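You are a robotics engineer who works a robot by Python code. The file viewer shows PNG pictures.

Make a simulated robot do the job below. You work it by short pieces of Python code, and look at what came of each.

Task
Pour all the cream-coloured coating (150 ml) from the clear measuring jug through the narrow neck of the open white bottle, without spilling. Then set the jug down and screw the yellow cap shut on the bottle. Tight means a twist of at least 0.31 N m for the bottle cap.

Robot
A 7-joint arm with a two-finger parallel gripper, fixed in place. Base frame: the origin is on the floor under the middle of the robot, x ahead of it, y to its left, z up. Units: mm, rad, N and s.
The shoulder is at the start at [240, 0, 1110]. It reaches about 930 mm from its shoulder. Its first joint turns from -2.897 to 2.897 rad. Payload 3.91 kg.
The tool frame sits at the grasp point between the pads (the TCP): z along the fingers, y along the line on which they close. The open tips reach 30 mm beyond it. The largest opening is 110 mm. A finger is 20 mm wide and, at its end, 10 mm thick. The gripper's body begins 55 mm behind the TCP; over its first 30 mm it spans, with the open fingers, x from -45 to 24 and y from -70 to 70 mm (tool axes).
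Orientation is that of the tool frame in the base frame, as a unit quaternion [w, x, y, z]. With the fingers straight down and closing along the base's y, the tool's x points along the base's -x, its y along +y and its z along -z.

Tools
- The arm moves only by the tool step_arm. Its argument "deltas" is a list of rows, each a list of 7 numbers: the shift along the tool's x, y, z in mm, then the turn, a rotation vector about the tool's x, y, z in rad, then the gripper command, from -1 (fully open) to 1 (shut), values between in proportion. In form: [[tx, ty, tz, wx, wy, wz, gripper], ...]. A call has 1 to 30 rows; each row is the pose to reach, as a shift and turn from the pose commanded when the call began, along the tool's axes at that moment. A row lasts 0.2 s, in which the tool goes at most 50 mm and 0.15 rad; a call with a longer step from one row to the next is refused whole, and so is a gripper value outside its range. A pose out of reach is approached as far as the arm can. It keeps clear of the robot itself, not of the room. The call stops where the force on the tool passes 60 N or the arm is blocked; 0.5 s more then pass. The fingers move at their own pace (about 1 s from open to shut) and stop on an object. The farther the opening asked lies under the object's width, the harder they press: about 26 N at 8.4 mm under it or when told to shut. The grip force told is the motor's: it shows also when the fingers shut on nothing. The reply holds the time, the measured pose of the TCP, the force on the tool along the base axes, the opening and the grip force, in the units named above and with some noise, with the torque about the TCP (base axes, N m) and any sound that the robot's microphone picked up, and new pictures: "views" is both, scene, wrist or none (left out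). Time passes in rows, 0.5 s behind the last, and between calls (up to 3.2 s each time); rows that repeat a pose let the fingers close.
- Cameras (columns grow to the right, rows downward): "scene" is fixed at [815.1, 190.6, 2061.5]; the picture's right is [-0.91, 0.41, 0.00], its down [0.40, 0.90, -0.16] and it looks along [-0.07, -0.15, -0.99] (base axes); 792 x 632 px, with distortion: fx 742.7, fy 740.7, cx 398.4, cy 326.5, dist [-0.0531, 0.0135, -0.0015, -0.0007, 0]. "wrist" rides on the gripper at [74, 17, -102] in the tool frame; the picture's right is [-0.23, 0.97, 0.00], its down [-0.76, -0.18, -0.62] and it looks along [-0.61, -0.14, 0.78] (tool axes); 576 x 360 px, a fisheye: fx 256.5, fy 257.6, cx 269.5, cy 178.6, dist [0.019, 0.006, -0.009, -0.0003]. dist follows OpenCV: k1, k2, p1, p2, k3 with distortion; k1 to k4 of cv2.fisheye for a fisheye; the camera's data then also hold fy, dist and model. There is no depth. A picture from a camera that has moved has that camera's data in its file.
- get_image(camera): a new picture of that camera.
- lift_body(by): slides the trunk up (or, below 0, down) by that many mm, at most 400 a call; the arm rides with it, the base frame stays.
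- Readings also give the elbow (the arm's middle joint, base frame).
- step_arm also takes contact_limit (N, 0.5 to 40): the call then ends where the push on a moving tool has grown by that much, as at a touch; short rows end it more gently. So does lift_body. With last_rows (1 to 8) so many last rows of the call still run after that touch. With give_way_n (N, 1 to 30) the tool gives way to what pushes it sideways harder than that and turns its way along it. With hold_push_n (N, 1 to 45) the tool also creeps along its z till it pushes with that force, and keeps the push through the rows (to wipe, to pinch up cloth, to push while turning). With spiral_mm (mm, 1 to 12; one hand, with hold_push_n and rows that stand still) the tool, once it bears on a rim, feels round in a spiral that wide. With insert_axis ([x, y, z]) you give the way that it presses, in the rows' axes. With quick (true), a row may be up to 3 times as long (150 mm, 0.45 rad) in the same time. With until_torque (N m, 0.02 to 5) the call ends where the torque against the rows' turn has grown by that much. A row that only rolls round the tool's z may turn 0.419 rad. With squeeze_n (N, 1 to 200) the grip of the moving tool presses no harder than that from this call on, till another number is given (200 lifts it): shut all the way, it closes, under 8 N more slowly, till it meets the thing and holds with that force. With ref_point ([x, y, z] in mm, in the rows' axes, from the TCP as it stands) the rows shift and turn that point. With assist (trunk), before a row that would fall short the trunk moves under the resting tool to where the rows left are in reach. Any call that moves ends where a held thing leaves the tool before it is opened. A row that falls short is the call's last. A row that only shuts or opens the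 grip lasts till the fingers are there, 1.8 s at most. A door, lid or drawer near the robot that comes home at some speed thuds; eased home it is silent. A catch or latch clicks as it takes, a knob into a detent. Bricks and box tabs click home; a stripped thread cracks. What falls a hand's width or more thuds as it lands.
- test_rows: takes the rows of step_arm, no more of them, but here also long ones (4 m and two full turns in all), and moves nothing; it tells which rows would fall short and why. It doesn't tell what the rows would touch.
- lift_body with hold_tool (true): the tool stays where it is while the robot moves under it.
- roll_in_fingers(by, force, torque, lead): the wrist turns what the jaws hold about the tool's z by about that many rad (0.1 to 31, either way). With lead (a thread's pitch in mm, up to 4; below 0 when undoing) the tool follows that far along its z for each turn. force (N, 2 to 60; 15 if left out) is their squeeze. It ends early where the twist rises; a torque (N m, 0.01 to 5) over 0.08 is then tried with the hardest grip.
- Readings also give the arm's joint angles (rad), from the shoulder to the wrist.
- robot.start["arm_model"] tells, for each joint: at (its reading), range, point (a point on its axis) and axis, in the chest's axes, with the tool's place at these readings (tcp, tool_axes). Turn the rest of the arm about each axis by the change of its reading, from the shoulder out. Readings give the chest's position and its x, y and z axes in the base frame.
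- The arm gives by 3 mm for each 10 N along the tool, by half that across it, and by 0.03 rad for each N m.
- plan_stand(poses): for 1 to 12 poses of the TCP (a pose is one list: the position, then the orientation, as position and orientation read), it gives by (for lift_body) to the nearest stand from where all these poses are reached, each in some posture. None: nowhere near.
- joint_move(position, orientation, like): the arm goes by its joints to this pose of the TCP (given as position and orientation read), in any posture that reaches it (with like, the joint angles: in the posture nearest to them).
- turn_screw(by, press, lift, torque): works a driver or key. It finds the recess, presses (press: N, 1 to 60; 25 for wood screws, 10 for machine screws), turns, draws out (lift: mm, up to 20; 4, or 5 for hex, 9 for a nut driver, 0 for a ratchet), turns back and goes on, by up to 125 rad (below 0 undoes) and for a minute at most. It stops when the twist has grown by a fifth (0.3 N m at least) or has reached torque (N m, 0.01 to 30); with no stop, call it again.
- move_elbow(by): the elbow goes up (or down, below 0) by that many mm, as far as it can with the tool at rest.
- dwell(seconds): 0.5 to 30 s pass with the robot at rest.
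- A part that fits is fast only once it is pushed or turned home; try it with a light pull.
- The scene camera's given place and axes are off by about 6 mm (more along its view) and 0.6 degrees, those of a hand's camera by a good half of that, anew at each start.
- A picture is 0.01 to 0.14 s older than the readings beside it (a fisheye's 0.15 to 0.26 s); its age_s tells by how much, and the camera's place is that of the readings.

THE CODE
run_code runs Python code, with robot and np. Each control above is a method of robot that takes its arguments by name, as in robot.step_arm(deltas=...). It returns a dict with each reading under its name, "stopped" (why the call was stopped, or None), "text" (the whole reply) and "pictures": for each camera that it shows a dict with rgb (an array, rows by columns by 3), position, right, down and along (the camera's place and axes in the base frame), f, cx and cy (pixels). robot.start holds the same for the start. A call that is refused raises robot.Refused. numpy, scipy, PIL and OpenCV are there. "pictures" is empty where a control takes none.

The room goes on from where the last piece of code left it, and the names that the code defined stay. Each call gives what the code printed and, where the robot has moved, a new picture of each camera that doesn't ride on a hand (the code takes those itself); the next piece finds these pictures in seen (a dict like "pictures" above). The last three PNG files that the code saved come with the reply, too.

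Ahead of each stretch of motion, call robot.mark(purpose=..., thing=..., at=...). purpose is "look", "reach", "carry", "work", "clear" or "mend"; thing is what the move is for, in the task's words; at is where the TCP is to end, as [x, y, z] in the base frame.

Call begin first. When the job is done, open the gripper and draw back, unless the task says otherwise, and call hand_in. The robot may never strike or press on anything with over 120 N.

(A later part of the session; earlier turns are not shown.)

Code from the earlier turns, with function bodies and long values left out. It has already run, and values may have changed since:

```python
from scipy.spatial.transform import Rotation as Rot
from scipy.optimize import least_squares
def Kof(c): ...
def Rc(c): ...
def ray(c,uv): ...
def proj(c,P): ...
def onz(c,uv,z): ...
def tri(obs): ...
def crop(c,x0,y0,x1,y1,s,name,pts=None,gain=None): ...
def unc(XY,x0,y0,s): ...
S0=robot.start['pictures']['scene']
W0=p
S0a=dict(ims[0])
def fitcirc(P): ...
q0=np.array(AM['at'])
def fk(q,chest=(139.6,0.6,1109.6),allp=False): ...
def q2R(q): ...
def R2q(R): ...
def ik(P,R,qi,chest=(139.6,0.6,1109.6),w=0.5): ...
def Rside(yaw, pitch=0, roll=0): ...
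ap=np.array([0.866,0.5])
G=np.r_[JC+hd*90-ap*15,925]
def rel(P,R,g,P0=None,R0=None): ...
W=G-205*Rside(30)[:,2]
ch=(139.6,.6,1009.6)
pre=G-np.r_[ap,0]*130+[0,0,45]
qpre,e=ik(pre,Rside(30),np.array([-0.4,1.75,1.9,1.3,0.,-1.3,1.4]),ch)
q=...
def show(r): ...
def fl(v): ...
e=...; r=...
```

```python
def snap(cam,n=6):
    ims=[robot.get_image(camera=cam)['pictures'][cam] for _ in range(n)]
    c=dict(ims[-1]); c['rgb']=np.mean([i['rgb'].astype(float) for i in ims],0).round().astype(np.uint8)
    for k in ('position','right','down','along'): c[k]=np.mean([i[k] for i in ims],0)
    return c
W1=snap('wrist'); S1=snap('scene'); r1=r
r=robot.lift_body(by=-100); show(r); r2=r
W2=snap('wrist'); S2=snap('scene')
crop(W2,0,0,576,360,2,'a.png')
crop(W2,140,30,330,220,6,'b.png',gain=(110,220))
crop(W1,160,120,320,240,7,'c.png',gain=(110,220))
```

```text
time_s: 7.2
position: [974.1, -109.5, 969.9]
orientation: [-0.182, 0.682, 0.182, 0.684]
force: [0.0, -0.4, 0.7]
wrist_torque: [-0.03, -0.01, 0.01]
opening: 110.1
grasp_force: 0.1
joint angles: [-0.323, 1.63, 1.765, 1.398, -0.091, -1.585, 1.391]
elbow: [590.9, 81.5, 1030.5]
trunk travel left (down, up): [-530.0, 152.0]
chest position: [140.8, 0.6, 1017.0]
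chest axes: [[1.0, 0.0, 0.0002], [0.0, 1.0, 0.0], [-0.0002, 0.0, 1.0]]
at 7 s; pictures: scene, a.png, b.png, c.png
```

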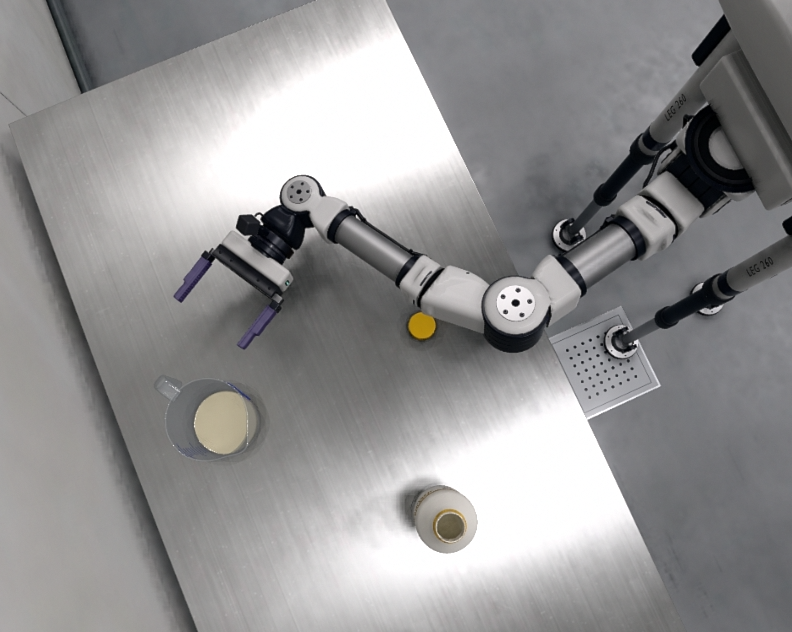

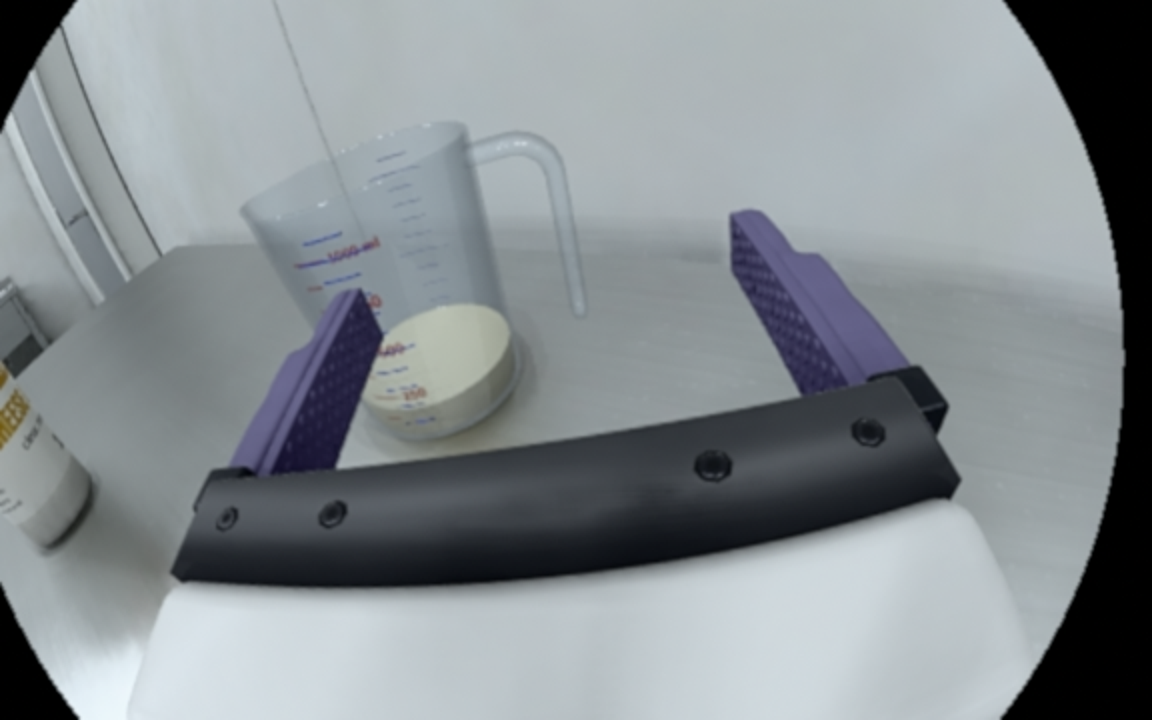

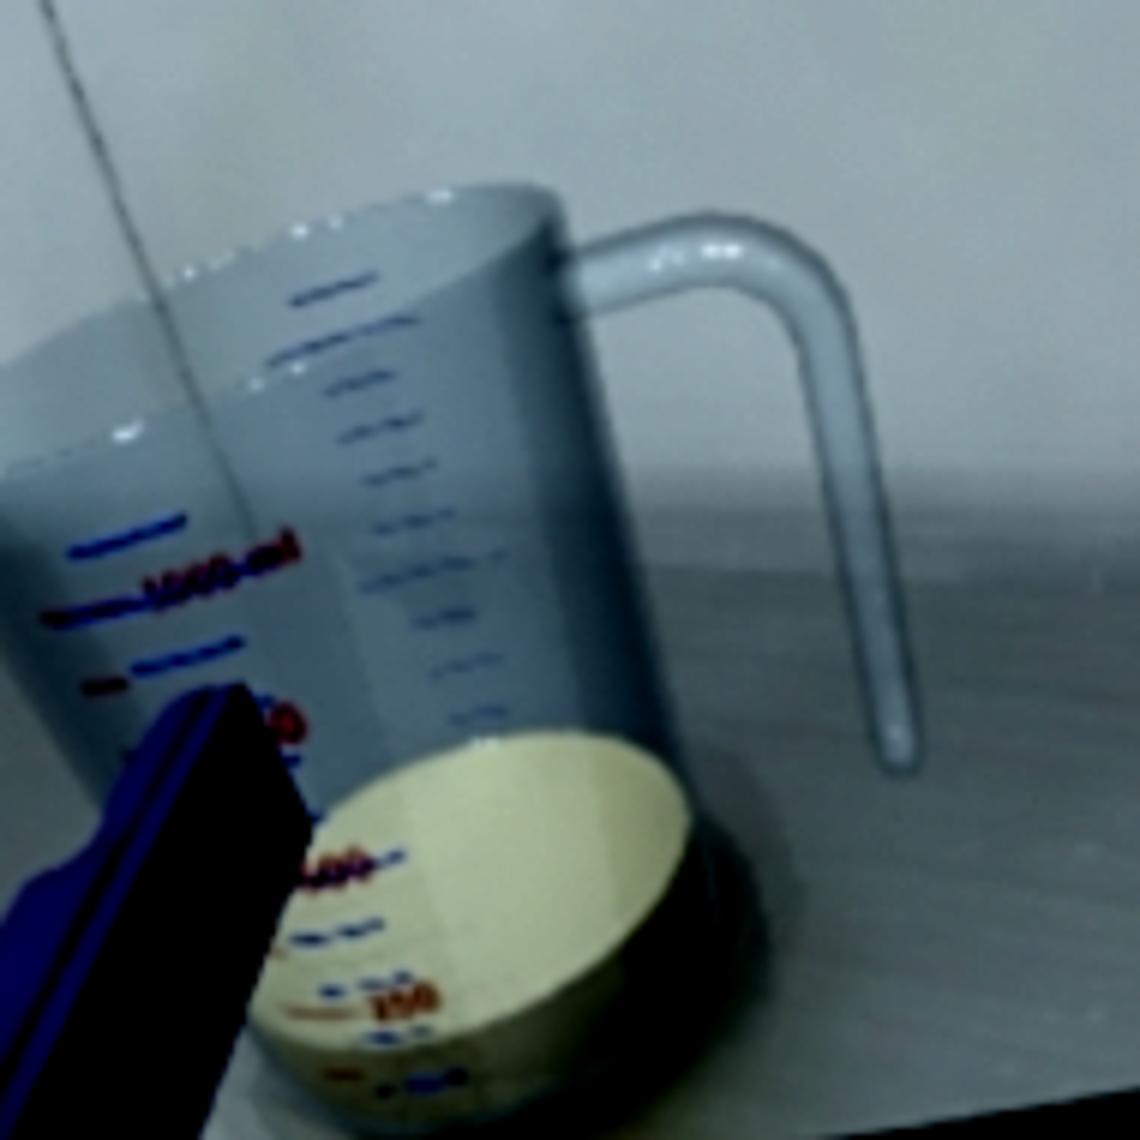

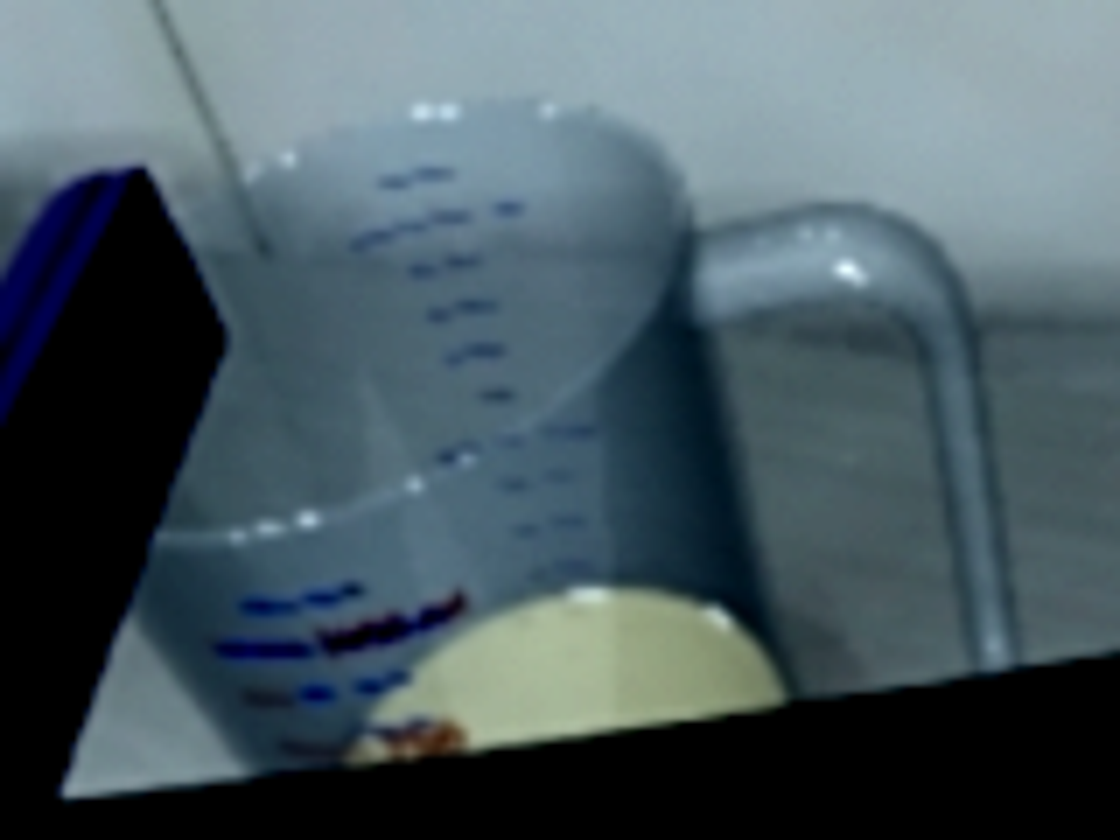

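```python
def poseof(r): return np.array(r['position']),q2R(r['orientation'])
P2,R2=poseof(r2); P1,R1=poseof(r1)
tips=np.array([[10,55,30],[-10,55,30],[10,-55,30],[-10,-55,30]],float)
print(R2.T@(W2['position']-P2), R2.T@Rc(W2))
uv=proj(W2,P2+tips@R2.T); print(uv)
crop(W2,350,90,420,160,12,'a.png',uv)
crop(W2,140,130,210,200,12,'b.png',uv)
tips2=np.array([[10,55,30],[10,65,30],[-10,55,30],[-10,65,30],[10,-55,30],[10,-65,30],[-10,-55,30],[-10,-65,30]],float)
uv=proj(S2,P2+tips2@R2.T); print(uv)
crop(S2,160,170,340,360,6,'c.png',np.r_[uv,proj(S2,[P2-205*R2[:,2]+[0,0,h] for h in (0,40)])])
```

```text
[  74.568   17.679 -102.713] [[-0.227 -0.763 -0.605]
 [ 0.974 -0.177 -0.142]
 [ 0.001 -0.622  0.783]]
[[358.874 108.698]
 [360.308 138.35 ]
 [179.937 145.828]
 [192.046 170.833]]
[[177.273 298.964]
 [172.092 295.098]
 [181.101 301.581]
 [176.005 297.779]
 [235.075 342.019]
 [240.402 345.98 ]
 [237.934 343.904]
 [243.17  347.796]]
at 7 s; pictures: a.png, b.png, c.png
```

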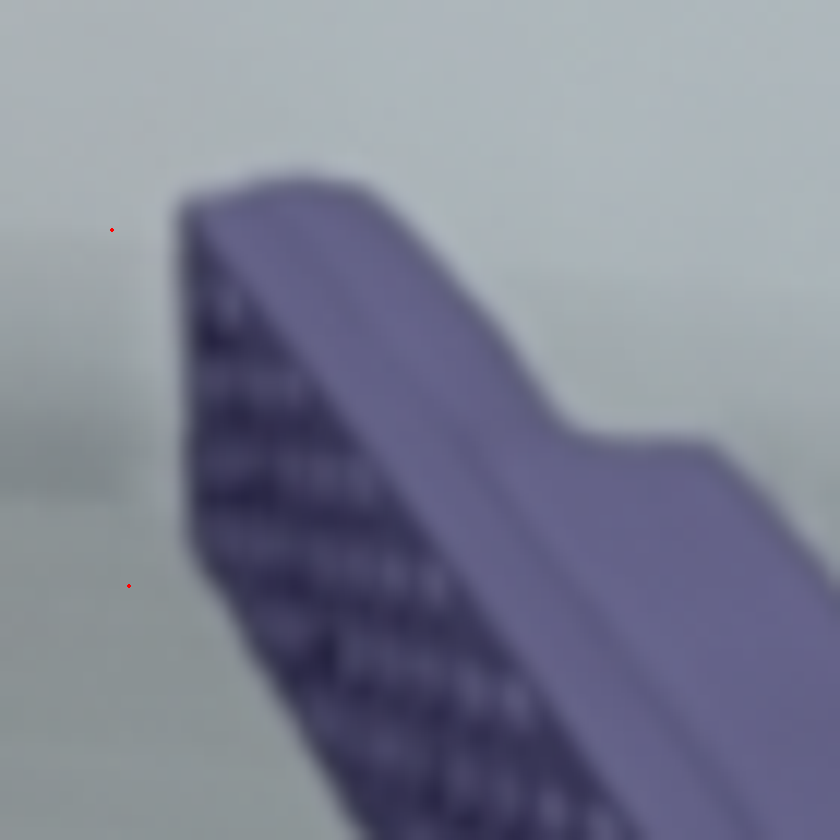

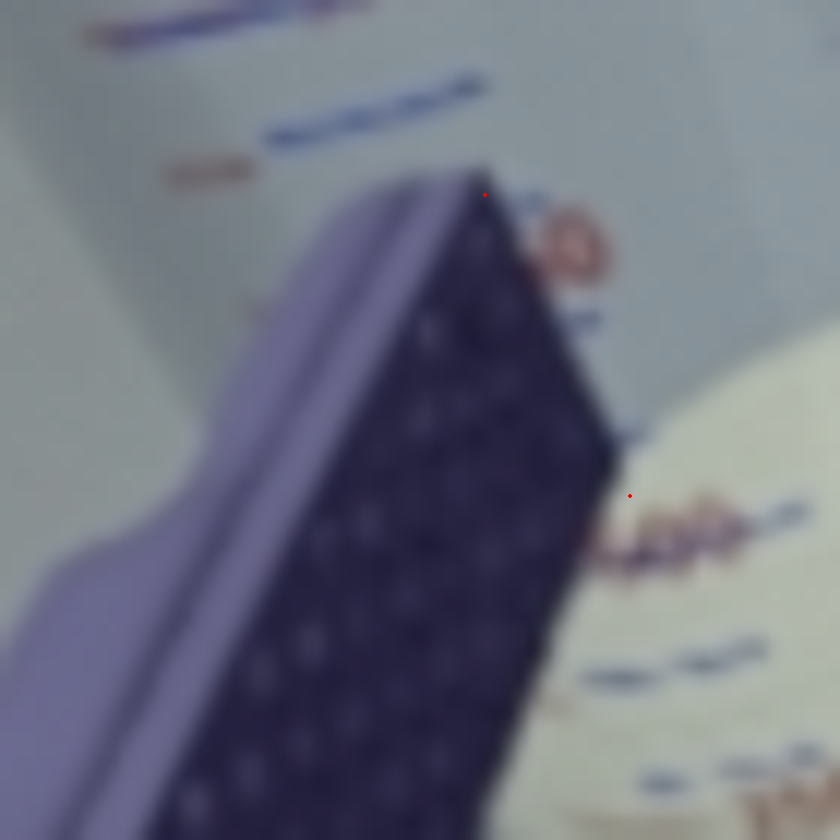

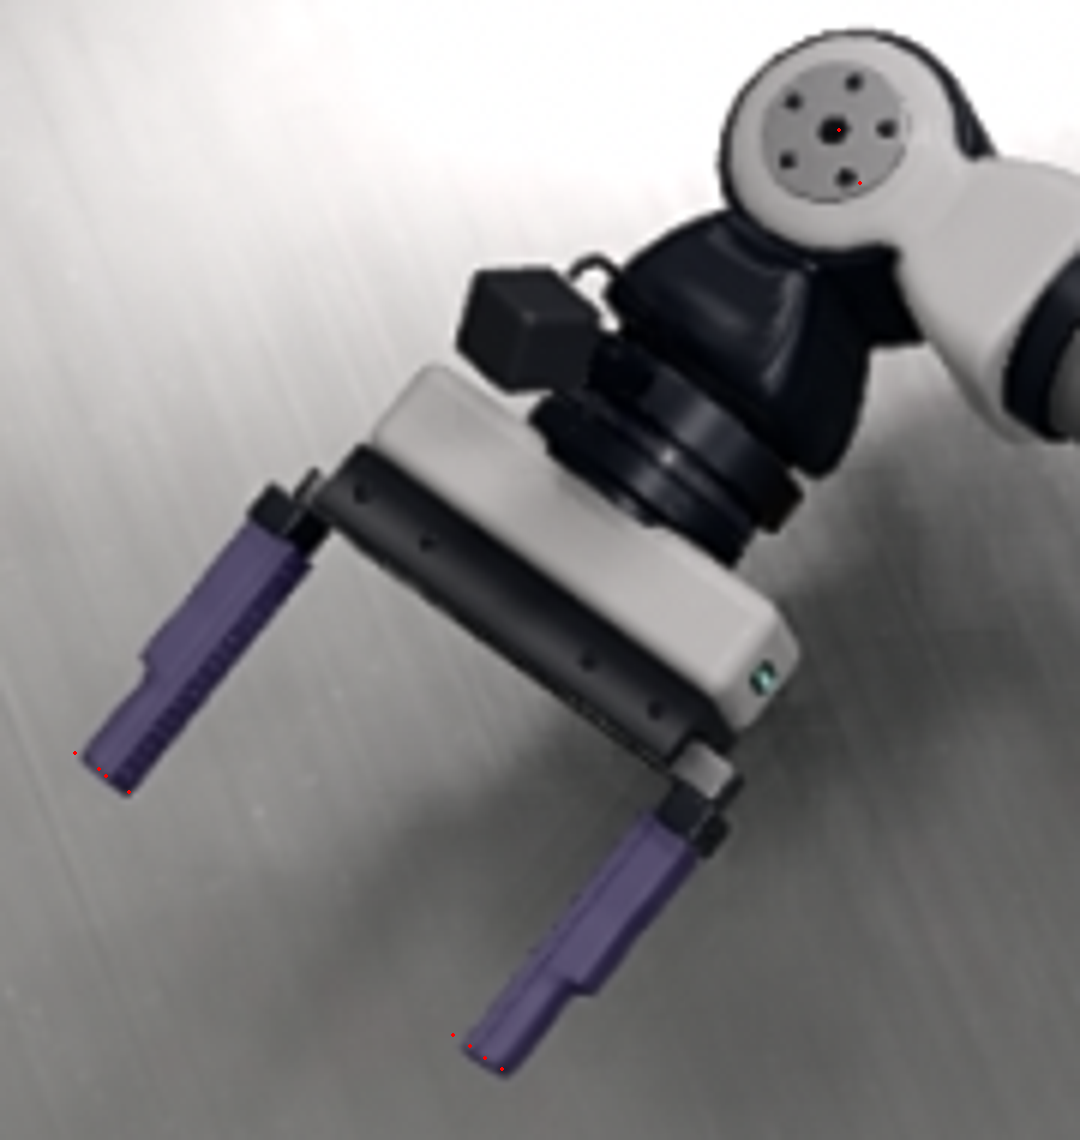

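```python
crop(W2,110,50,250,130,9,'a.png',gain=(135,210))
crop(W2,170,135,280,230,11,'b.png',gain=(90,215))
crop(S1,140,210,290,350,8,'c.png',proj(S1,P1+tips2@R1.T))
```

```text
at 7 s; pictures: a.png, b.png, c.png
```

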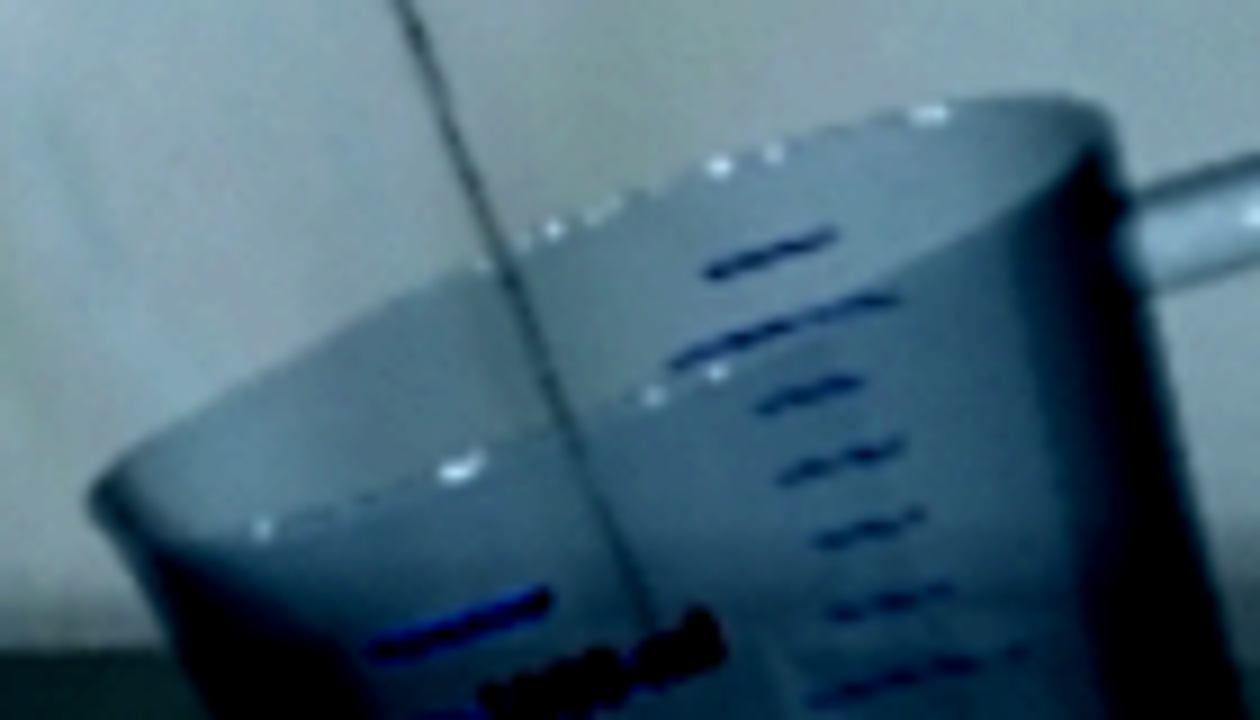

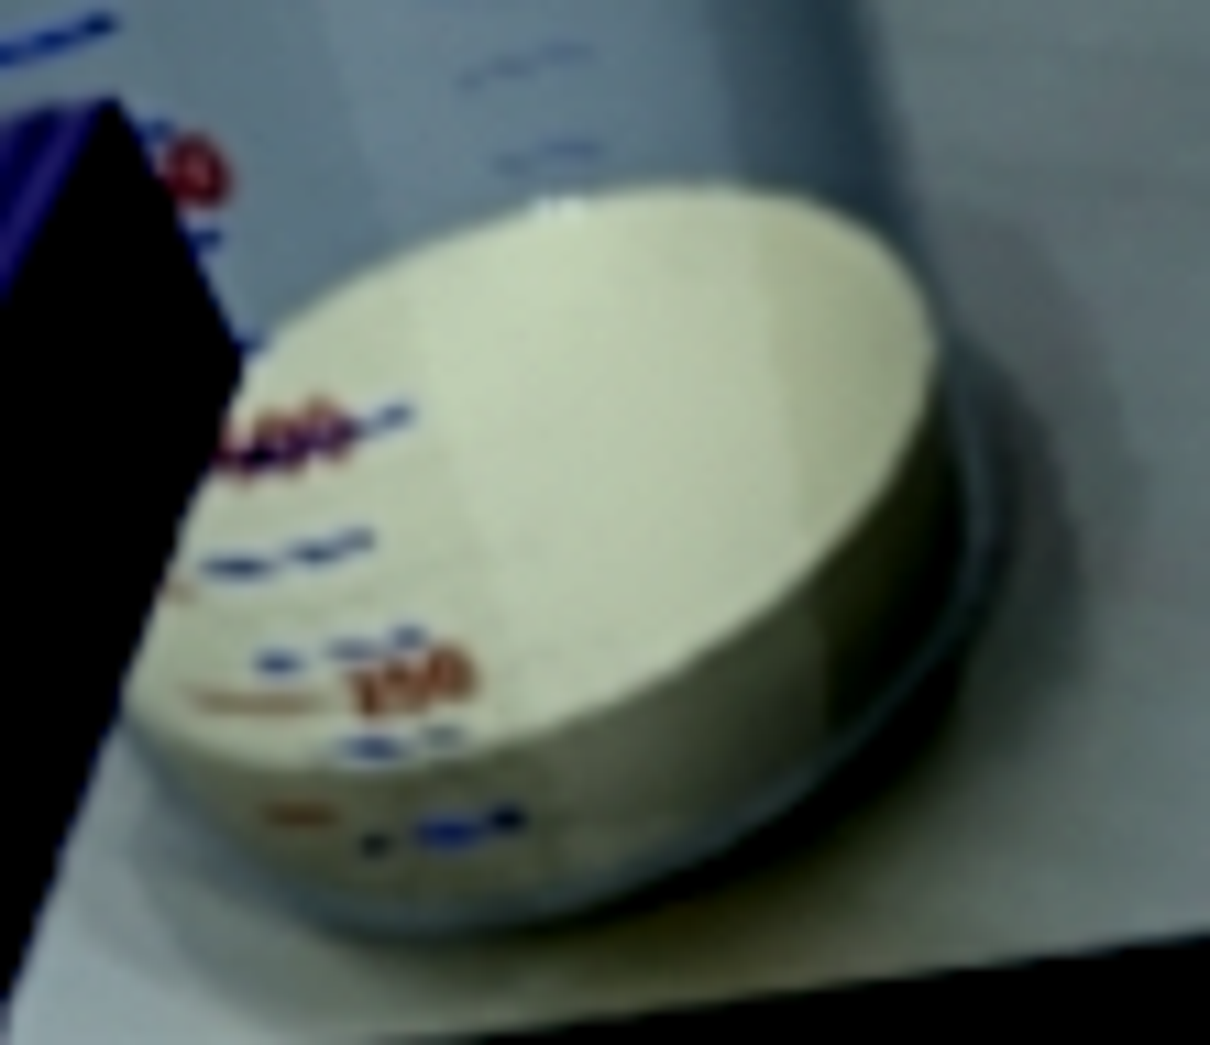

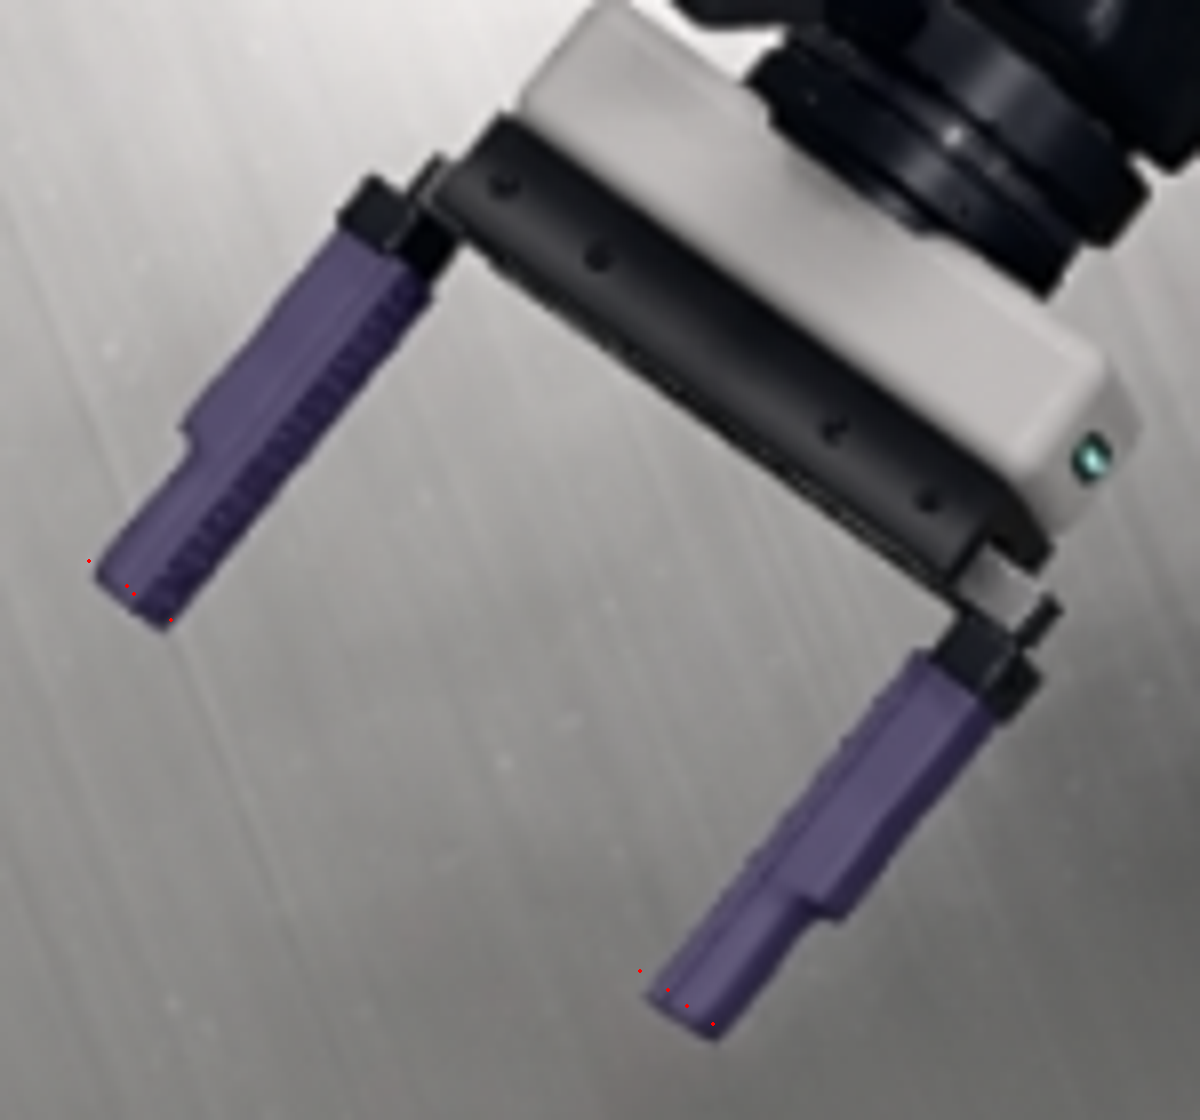

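```python
names=['wtx','wty','wtz','wrx','wry','wrz','stx','sty','stz','srx','sry','srz','fg','fw','fz','ft',
 'jx','jy','jyaw','zt','zr','Rr','sa','sw','sd','zl','Rl','Rb','bx','by','bz','cx','cy','cz','tx','ty']
x0=dict(zip(names,[0]*12+[55,10,30,10, 1054,41,120,842,980,60,13,18,0,864,50,50,797,312,1073,700,24,859,514,-597]))
pri={'wtx':(0,2.5),'wty':(0,2.5),'wtz':(0,3.5),'wrx':(0,.3),'wry':(0,.3),'wrz':(0,.3),'stx':(0,4),'sty':(0,4),'stz':(0,7),'srx':(0,.45),'sry':(0,.45),'srz':(0,.45),
 'fg':(55.3,.7),'fw':(10,.4),'fz':(30,.7),'ft':(10,1),'sd':(0,3)}
def adj(c,x):
    k='w' if c['model']=='fisheye' else 's'
    R=Rc(c); d=dict(c)
    d['position']=c['position']+R@np.array([x[k+'tx'],x[k+'ty'],x[k+'tz']])
    Rn=R@Rot.from_rotvec(np.radians([x[k+'rx'],x[k+'ry'],x[k+'rz']])).as_matrix()
    d['right'],d['down'],d['along']=Rn.T
    return d
TH=np.radians(np.linspace(-180,180,361))
def circ(cx,cy,z,r): return np.c_[cx+r*np.cos(TH),cy+r*np.sin(TH),np.full(len(TH),z)]
def rimc(x):
    g=np.exp(-(np.degrees(TH)/x['sw'])**2); r=x['Rr']+x['sa']*g; a=TH+np.radians(x['jyaw'])
    return np.c_[x['jx']+r*np.cos(a),x['jy']+r*np.sin(a),x['zr']-x['sd']*g]
def cdist(c,P,uv):
    q=proj(c,P); a=q[:-1];b=q[1:]; d=b-a; uv=np.atleast_2d(uv)
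    t=np.clip(((uv[:,None]-a)*d).sum(2)/np.maximum((d*d).sum(1),1e-12),0,1)
    e=uv[:,None]-(a+t[...,None]*d); D=np.linalg.norm(e,axis=2); i=D.argmin(1); n=np.arange(len(uv))
    sg=np.sign(d[i,0]*e[n,i,1]-d[i,1]*e[n,i,0])
    return D[n,i]*sg
def fin(x,P,R,lst): return np.array([P+R@np.array([sx*x['fw'],sy*(x['fg']+o*x['ft']),x['fz']]) for sx,sy,o in lst])
FS=[(-1,1,0),(1,1,1),(1,-1,0),(-1,-1,1)]; FW=[(1,1,0),(-1,1,0),(1,-1,0),(-1,-1,0)]
PO=[ # point observations
 ('finS1',S1,lambda x:fin(x,P1,R1,FS),unc([(165,633),(94,577),(645,996),(715,1043)],140,210,8),.7),
 ('finS2',S2,lambda x:fin(x,P2,R2,FS),unc([(128,797),(82,760),(460,1046),(505,1078)],160,170,6),.7),
 ('finW',W2,lambda x:fin(x,P2,R2,FW),np.r_[unc([(181,200),(189,542)],350,90,12),unc([(480,168),(622,460)],140,130,12)],.7),
 ('mS',S0,lambda x:[[x['bx'],x['by'],x['bz']]],unc([(524,540)],385,460,8),.4),
 ('mW',W0,lambda x:[[x['bx'],x['by'],x['bz']]],unc([(748,782)],400,110,9),.6),
 ('cS',S0,lambda x:[[x['cx'],x['cy'],x['cz']]],unc([(361,364)],392,295,12),.4),
 ('cW',W0,lambda x:[[x['cx'],x['cy'],x['cz']]],unc([(351,347)],310,100,12),.5),
]
CO=[ # curve observations
 ('rimW2',W2,rimc,unc([(553,230),(718,166),(775,152),(930,114),(1030,98),(1100,118),(1050,188),(950,250),(716,372),(654,396),(460,468),(262,530),(180,535),(92,497),(130,452),(250,380),(400,300)],110,50,9),.7),
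 ('rimW1',W1,rimc,unc([(288,158),(420,111),(447,111),(548,110),(640,140),(688,215),(640,340),(560,408),(463,459),(414,484),(308,519),(268,528),(237,536)],160,120,7),.7),
 ('rimS',S0a,rimc,unc([(610,165),(480,187),(370,252),(257,400),(233,482),(226,525),(240,650),(302,770),(356,824),(470,893),(570,908),(707,175),(849,256),(912,325),(967,490),(968,580),(967,750),(950,805),(915,838),(850,855),(760,873),(660,900)],140,360,9),.5),
 ('liqW2',W2,lambda x:circ(x['jx'],x['jy'],x['zl'],x['Rl']),unc([(290,325),(400,260),(560,203),(700,185),(800,200),(890,260),(935,345),(900,460),(820,555),(700,652),(560,725),(300,772),(200,755)],170,135,11),.6),
 ('liqW1',W1,lambda x:circ(x['jx'],x['jy'],x['zl'],x['Rl']),unc([(440,650),(510,610),(590,592),(660,595),(718,617),(770,675)],160,120,7),.7),
 ('liqS',S0a,lambda x:circ(x['jx'],x['jy'],x['zl'],x['Rl']),unc([(780,280),(680,297),(580,365),(510,470),(487,580),(535,735),(640,820),(760,848),(1050,560),(1035,450)],140,360,9),.5),
 ('baseW2',W2,lambda x:circ(x['jx'],x['jy'],x['zt'],x['Rb']),unc([(330,925),(430,940),(560,925),(700,868),(830,778),(940,655),(990,550)],170,135,11),.8),
]
def resid(v,det=False):
    x=dict(zip(names,v)); out={}
    for n,c,f,uv,s in PO: out[n]=((np.atleast_2d(proj(adj(c,x),f(x)))-uv)/s).ravel()
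    for n,c,f,uv,s in CO: out[n]=cdist(adj(c,x),f(x),uv)/s
    out['pri']=np.array([(x[k]-m)/s for k,(m,s) in pri.items()])
    out['weak']=np.array([(x[k]-x0[k])/200 for k in names])
    return out if det else np.concatenate(list(out.values()))
def solve():
    global X
    s=least_squares(resid,[x0[k] for k in names],loss='soft_l1',f_scale=2.0)
    X=dict(zip(names,s.x)); sd=np.sqrt(np.diag(np.linalg.inv(s.jac.T@s.jac)))
    print(', '.join(f'{k}={v:.2f}±{e:.1f}' for k,v,e in zip(names,s.x,sd)))
    for k,v in resid(s.x,True).items():
        if k!='weak': print(k,v.round(1))
solve()
```

```text
wtx=-1.98±0.6, wty=1.80±0.6, wtz=1.68±0.9, wrx=0.07±0.1, wry=0.22±0.2, wrz=-0.32±0.2, stx=0.49±2.7, sty=-0.20±2.7, stz=-0.22±3.5, srx=0.15±0.1, sry=-0.06±0.1, srz=-0.09±0.2, fg=56.24±0.3, fw=9.65±0.2, fz=30.04±0.7, ft=9.04±0.6, jx=1050.43±0.9, jy=40.19±0.6, jyaw=118.92±0.8, zt=851.40±1.9, zr=995.41±0.5, Rr=59.22±0.3, sa=12.69±0.6, sw=16.25±1.3, sd=0.09±0.9, zl=874.81±0.7, Rl=50.11±0.2, Rb=50.75±1.6, bx=795.00±1.5, by=309.63±1.8, bz=1075.93±2.8, cx=699.10±1.2, cy=21.71±1.4, cz=862.09±3.5, tx=514.00±200.0, ty=-597.00±200.0
finS1 [ 0.8 -0.7 -0.1 -0.5  0.9 -0.9  0.5 -0.7]
finS2 [ 0.1  0.6 -0.9  0.8 -0.   0.7 -0.1  0.7]
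finW [-0.4 -0.  -0.   0.6  0.4 -0.5  0.  -0.2]
mS [0.1 0. ]
mW [-0.2  0.1]
cS [-0.2 -0.2]
cW [ 0.4 -0.3]
rimW2 [-0.2  0.2 -0.4 -0.3  0.5 -0.2 -0.3 -0.2  1.1  0.7  0.1 -0.1 -1.7  0.1 -0.1  0.3  0. ]
rimW1 [ 0.   1.   0.1 -0.5 -0.8  0.3  2.   1.  -0.8 -0.5 -0.8 -0.7  0. ]
rimS [-0.2  0.1 -0.3  0.1 -0.   0.4  0.1 -0.3 -0.7  0.4 -0.3  0.5 -0.1  0.7  0.4  0.7 -0.2 -0.1  0.3 -0.2 -0.2 -0.4]
liqW2 [-1.  -0.5  0.1  0.7  0.6 -0.5  0.9  0.2 -0.5 -0.2  0.2 -0.  -0. ]
liqW1 [ 0.1  0.6  0.3 -0.1 -0.7 -1.8]
liqS [-0.2  0.1 -0.7 -0.4  0.5  1.2  0.3  0.2 -0.7  0.4]
baseW2 [-0.4  0.3  0.7  0.1 -0.5 -0.6  0.4]
pri [-0.8  0.7  0.5  0.2  0.7 -1.1  0.1 -0.  -0.   0.3 -0.1 -0.2  1.3 -0.9  0.1 -1.   0. ]
at 7 s; pictures: none, as the robot has not moved
```

```python
def jugframe(x,yaw=None):
    a=np.radians(x['jyaw'] if yaw is None else yaw)
    return np.array([x['jx'],x['jy'],0]),np.array([-np.cos(a),-np.sin(a),0]),np.array([np.sin(a),-np.cos(a),0])
O,eh,ez=jugframe(X); print(eh,ez)
def onplane(c,uv,off=0):
    c=adj(c,X); d=np.atleast_2d(ray(c,uv)); t=(off-(c['position']-O)@ez)/(d@ez)
    P=c['position']+d*t[:,None]; return np.c_[(P-O)@eh,P[:,2]]
print('W2 outer',onplane(W2,unc([(857,340),(880,480),(905,640),(921,750)],140,30,6)))
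print('W2 inner',onplane(W2,unc([(800,360),(822,490),(852,640),(875,750)],140,30,6)))
print('W2 top',onplane(W2,unc([(900,775),(600,240),(710,212),(600,310),(700,287)],140,30,6)))
print('W2 wall',onplane(W2,unc([(565,220),(615,440),(660,680),(700,800)],140,30,6)))
print('W1 outer',onplane(W1,unc([(978,340),(997,500),(1018,660)],160,120,7)))
print('W1 inner',onplane(W1,unc([(922,370),(948,510),(975,660)],160,120,7)))
print('W1 top',onplane(W1,unc([(720,228),(830,203),(720,322),(840,295)],160,120,7)))
Sa=adj(S0a,X)
for z in (985,975,960):
    P=onz(Sa,unc([(275,365),(210,322),(150,268),(128,235),(160,170),(200,135),(235,145),(300,225),(360,270)],140,360,9),z)
    print(z,np.c_[(P-O)@eh,(P-O)@ez].round(1).tolist())
for z in (900,890,880):
    P=onz(Sa,unc([(375,200),(378,222),(350,178)],140,360,9),z)
    print(z,np.c_[(P-O)@eh,(P-O)@ez].round(1).tolist())
print('spout side',onplane(W2,unc([(88,497),(125,560),(165,640),(210,715)],110,50,9)),onplane(W2,unc([(292,292),(313,330)],0,0,2)))
```

```text
[ 0.484 -0.875  0.   ] [0.875 0.484 0.   ]
W2 outer [[101.693 964.3  ]
 [100.596 939.176]
 [ 99.193 907.861]
 [ 98.032 884.171]]
W2 inner [[ 91.968 962.832]
 [ 90.646 939.361]
 [ 89.907 909.778]
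 [ 89.583 885.919]]
W2 top [[ 93.187 879.426]
 [ 65.625 989.797]
 [ 83.606 990.157]
 [ 62.509 978.459]
 [ 79.116 978.453]]
W2 wall [[ 61.115 994.369]
 [ 58.824 955.889]
 [ 54.136 909.007]
 [ 54.679 881.674]]
W1 outer [[101.328 963.601]
 [ 99.33  927.931]
 [ 97.584 886.048]]
W1 inner [[ 91.085 959.387]
 [ 90.326 927.444]
 [ 89.356 887.899]]
W1 top [[ 64.5   993.98 ]
 [ 82.587 994.851]
 [ 60.123 976.132]
 [ 80.6   977.267]]
985 [[61.2, 11.9], [74.1, 13.0], [87.5, 12.2], [93.8, 10.3], [96.5, -1.0], [94.9, -9.4], [89.3, -11.6], [72.5, -8.0], [60.0, -8.3]]
975 [[64.0, 13.3], [77.0, 14.4], [90.6, 13.6], [97.0, 11.6], [99.7, 0.2], [98.1, -8.2], [92.4, -10.5], [75.4, -6.8], [62.9, -7.2]]
960 [[68.3, 15.3], [81.5, 16.4], [95.2, 15.6], [101.7, 13.6], [104.4, 2.1], [102.8, -6.5], [97.1, -8.8], [79.9, -5.1], [67.1, -5.4]]
900 [[89.9, -9.5], [87.0, -6.8], [95.9, -9.8]]
890 [[92.8, -8.4], [89.9, -5.7], [98.8, -8.7]]
880 [[95.7, -7.4], [92.8, -4.7], [101.8, -7.7]]
spout side [[-76.529 992.764]
 [-75.548 983.343]
 [-75.429 971.534]
 [-74.332 959.924]] [[-68.658 934.87 ]
 [-68.134 906.315]]
at 7 s; pictures: none, as the robot has not moved
```

```python
from scipy.spatial.transform import Slerp
Pc=np.array([973.8,-109.5,970.0]); Rcmd=Rside(30); gc=-1.0
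def gw(w): return float(np.clip(1-2*w/110,-1,1))
def ease(t): return 0.5-0.5*np.cos(np.pi*t)
def line(P,R,n,g=None,P0=None,R0=None,e=ease):
    P0=Pc if P0 is None else P0; R0=Rcmd if R0 is None else R0
    rv=Rot.from_matrix(R0.T@R).as_rotvec()
    return [(P0+(np.array(P)-P0)*e(k/n),R0@Rot.from_rotvec(rv*e(k/n)).as_matrix(),gc if g is None else g) for k in range(1,n+1)]
LOG=[]
def go(wps,quiet=False,**kw):
    global Pc,Rcmd,gc,r
    rows=[rel(P,R,g) for P,R,g in wps]
    r=robot.step_arm(deltas=rows,**kw)
    Pm,Rm=poseof(r); gc=wps[-1][2]
    if r['stopped'] is None: Pc,Rcmd=np.array(wps[-1][0],float),wps[-1][1]
    else: Pc,Rcmd=Pm,Rm
    LOG.append(r)
    if not quiet: print(r['text'])
    print('err',(Pm-wps[-1][0]).round(1),np.degrees(Rot.from_matrix(wps[-1][1].T@Rm).as_rotvec()).round(2),'stopped',r['stopped'])
    return r
def test(wps): print('test:',robot.test_rows(deltas=[rel(P,R,g) for P,R,g in wps])['text'])
HB=np.array([1098.6,-42.3,940]); RG=Rside(30,0,2.2); ap3=RG[:,2]
G=HB-10*ap3
w=line(G-55*ap3,RG,8,gw(28))
test(w+[(G,RG,0.5),(G+[0,0,80],RG,1)])
robot.mark(purpose='reach',thing='handle of the clear measuring jug',at=fl(G))
r3=go(w)
W3=snap('wrist');S3=snap('scene')
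crop(W3,0,0,576,360,2,'a.png')
crop(W3,200,0,340,220,5,'b.png',gain=(60,220))
crop(S3,130,280,290,480,6,'c.png')
```

```text
test: every row is in reach
time_s: 9.2
position: [1041.4, -74.9, 938.0]
orientation: [-0.196, 0.686, 0.172, 0.679]
force: [0.2, 0.5, -1.2]
wrist_torque: [-0.02, -0.01, -0.01]
opening: 28.1
grasp_force: 0.1
joint angles: [-0.251, 1.566, 1.794, 1.08, -0.056, -1.351, 1.401]
elbow: [598.0, 54.4, 1005.7]
joints allow a turn about the tool's z of: [1.92, -5.061]
trunk travel left (down, up): [-530.0, 152.0]
chest position: [140.9, 0.6, 1017.0]
chest axes: [[1.0, 0.0, 0.0], [0.0, 1.0, 0.0], [0.0, 0.0, 1.0]]
err [-0.9 -0.1 -2. ] [ 0.18 -0.05 -0.17] stopped None
at 9 s; pictures: scene, a.png, b.png, c.png
```

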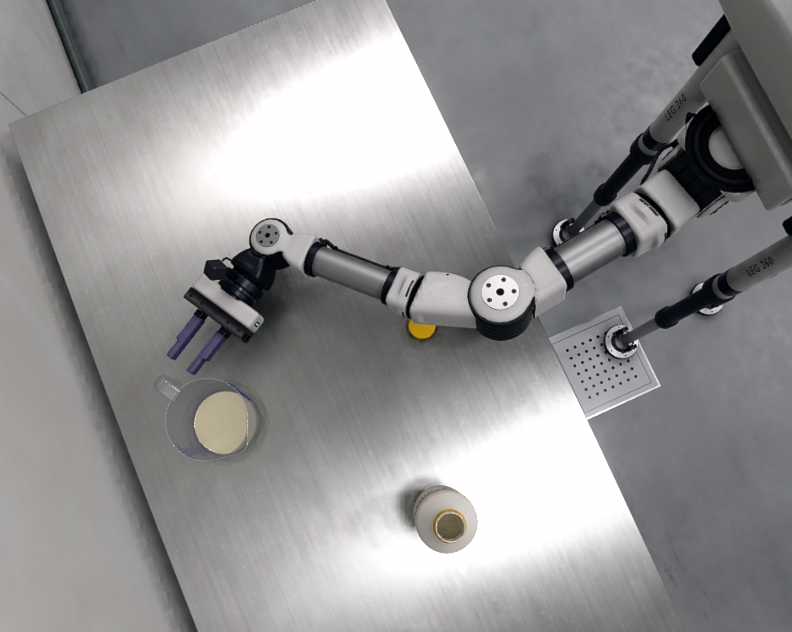

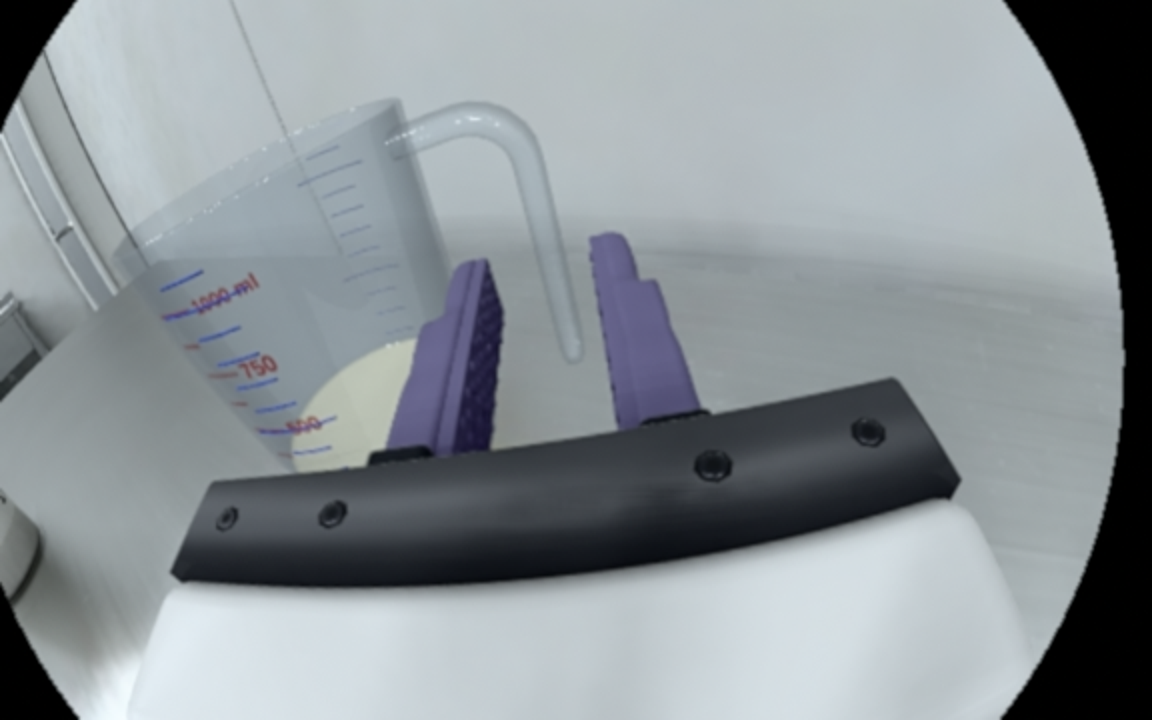

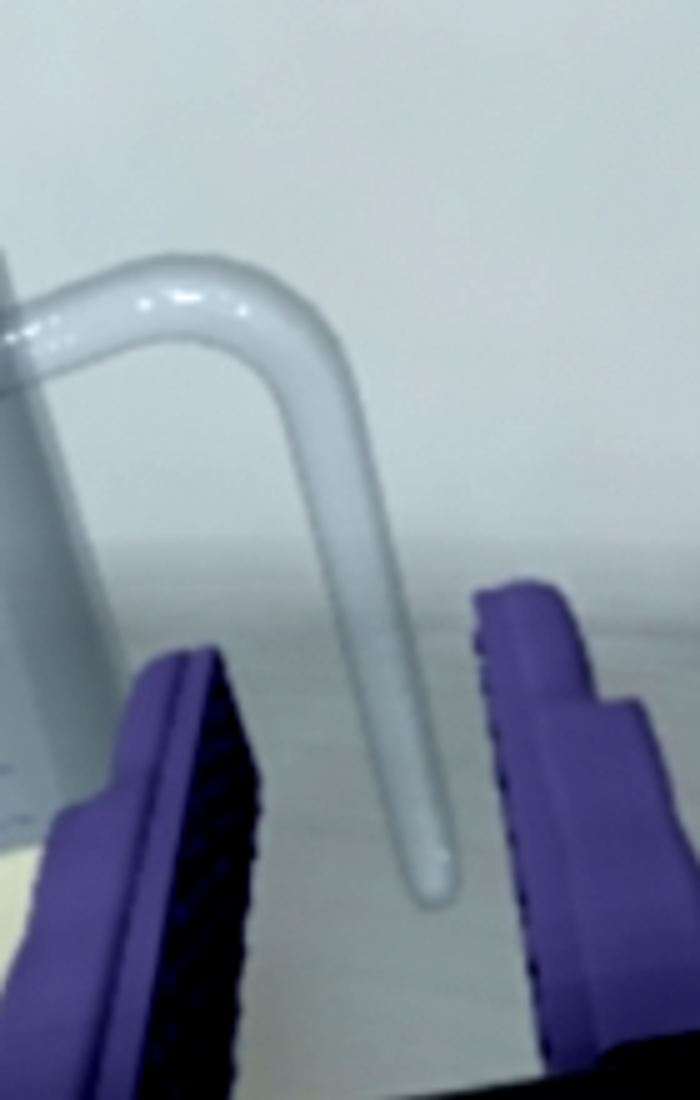

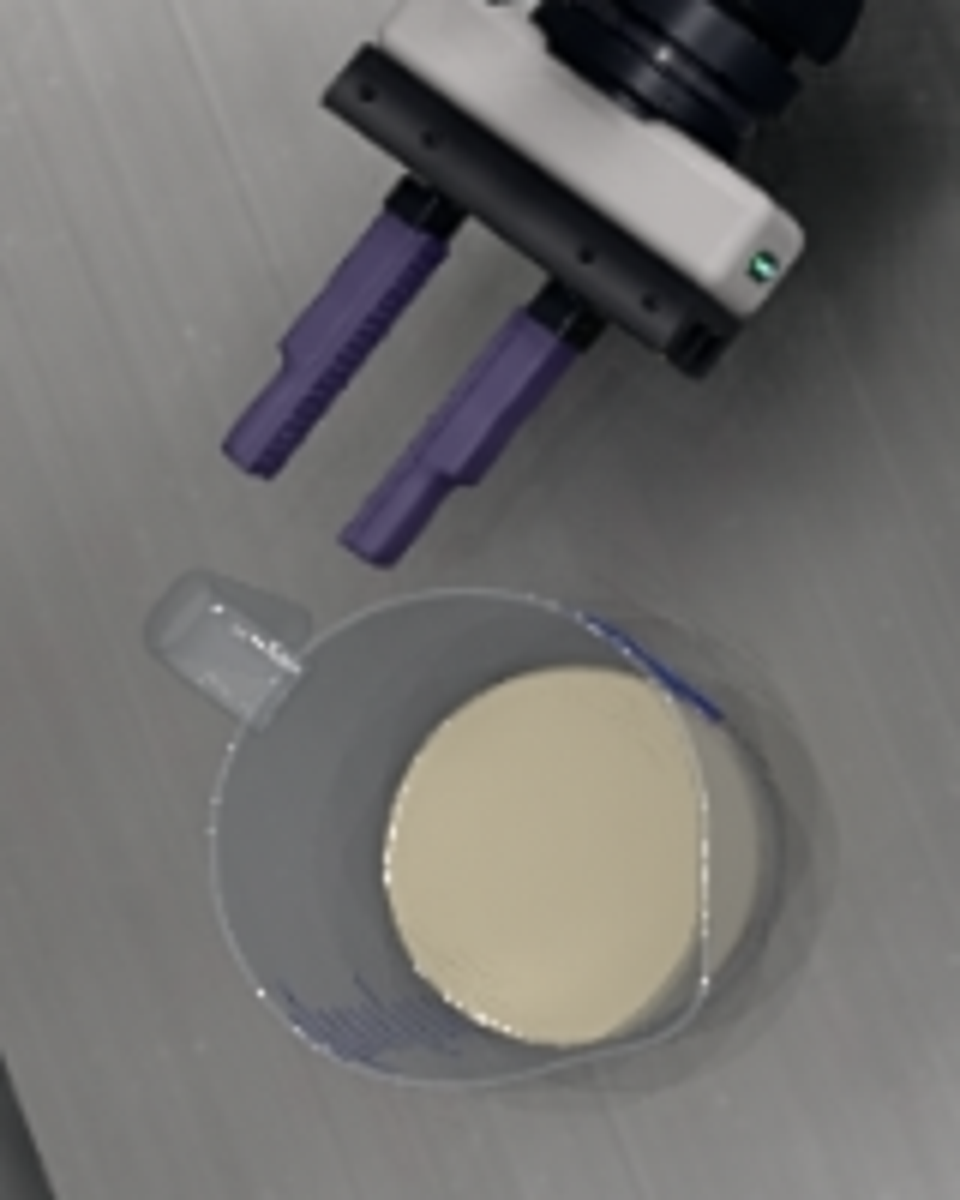

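```python
P3,R3=poseof(r3)
O,eh,ez=jugframe(X,120)
o=onplane(W3,unc([(355,390),(388,520),(420,660),(456,850)],200,0,5)); i=onplane(W3,unc([(288,430),(316,540),(352,680),(400,860)],200,0,5))
print(o,i)
m=(o+i)/2; print(m, np.degrees(np.polyfit(m[:,1],m[:,0],1)[0]))
print('G',(G-O)@eh,(G-O)@ez,'now',(P3-O)@eh,(P3-O)@ez)
W3a=adj(W3,X)
pts=np.r_[proj(W3a,rimc(X)[::6]),proj(W3a,circ(X['jx'],X['jy'],X['zl'],X['Rl'])[::6]),proj(W3a,[P3+R3@np.array([sx*X['fw'],sy*(X['fg']-55+14),30]) for sx in(1,-1) for sy in (1,-1)])]
crop(W3,40,30,320,240,4,'a.png',pts,gain=(90,220))
```

```text
[[100.134 964.517]
 [ 99.798 945.356]
 [ 99.043 922.925]
 [ 96.933 887.955]] [[ 90.112 961.412]
 [ 89.426 944.969]
 [ 88.585 922.175]
 [ 87.71  888.265]]
[[ 95.123 962.964]
 [ 94.612 945.163]
 [ 93.814 922.55 ]
 [ 92.322 888.11 ]] 2.1614290614210057
G 95.51835992493864 -9.53126357051049 now 95.15078808831147 -65.3679166669802
at 9 s; pictures: a.png
```

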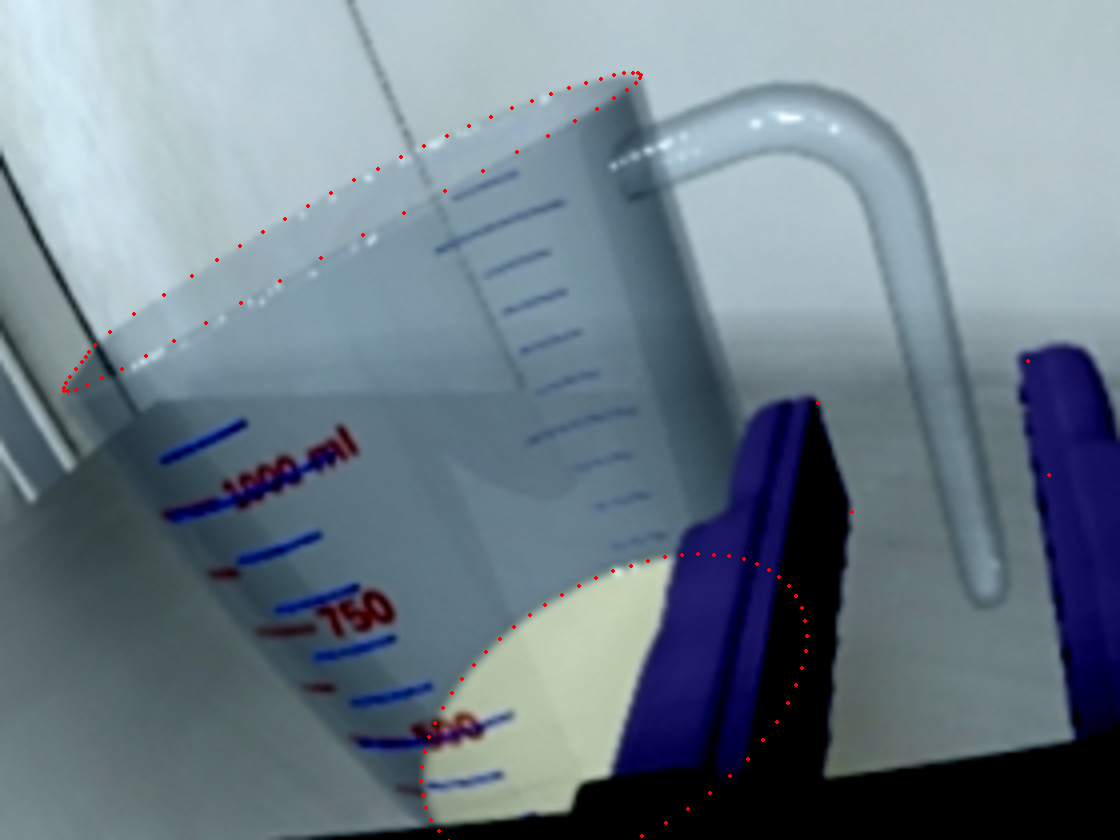

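```python
G=G-0.6*eh+0.5*ez
w=line(G,RG,6); w+=[(G,RG,gc),(G,RG,1.0),(G,RG,1.0),(G,RG,1.0)]
r4=go(w)
W4=snap('wrist');S4=snap('scene')
W4a=adj(W4,X)
pts=np.r_[proj(W4a,rimc(X)[::6]),proj(W4a,circ(X['jx'],X['jy'],X['zl'],X['Rl'])[::6])]
crop(W4,0,20,320,260,4,'a.png',pts,gain=(70,220))
S4a=adj(S4,X)
crop(S4,130,320,290,480,6,'c.png',proj(S4a,rimc(X)[::6]))
```

```text
time_s: 11.7
position: [1089.6, -46.4, 940.0]
orientation: [-0.198, 0.686, 0.172, 0.679]
force: [-0.8, -1.0, -0.4]
mean force: [0.12, -0.25, 0.06]
wrist_torque: [0.01, 0.0, -0.02]
opening: 9.2
grasp_force: 26.1
joint angles: [-0.162, 1.536, 1.784, 0.775, -0.049, -1.14, 1.417]
elbow: [598.6, 23.8, 996.2]
joints allow a turn about the tool's z of: [1.745, -4.887]
trunk travel left (down, up): [-530.0, 152.0]
chest position: [140.9, 0.6, 1017.0]
chest axes: [[1.0, 0.0, 0.0], [0.0, 1.0, 0.0], [0.0, 0.0, 1.0]]
err [-0.5  0.1  0. ] [ 0.33 -0.01 -0.02] stopped None
at 12 s; pictures: scene, a.png, c.png
```

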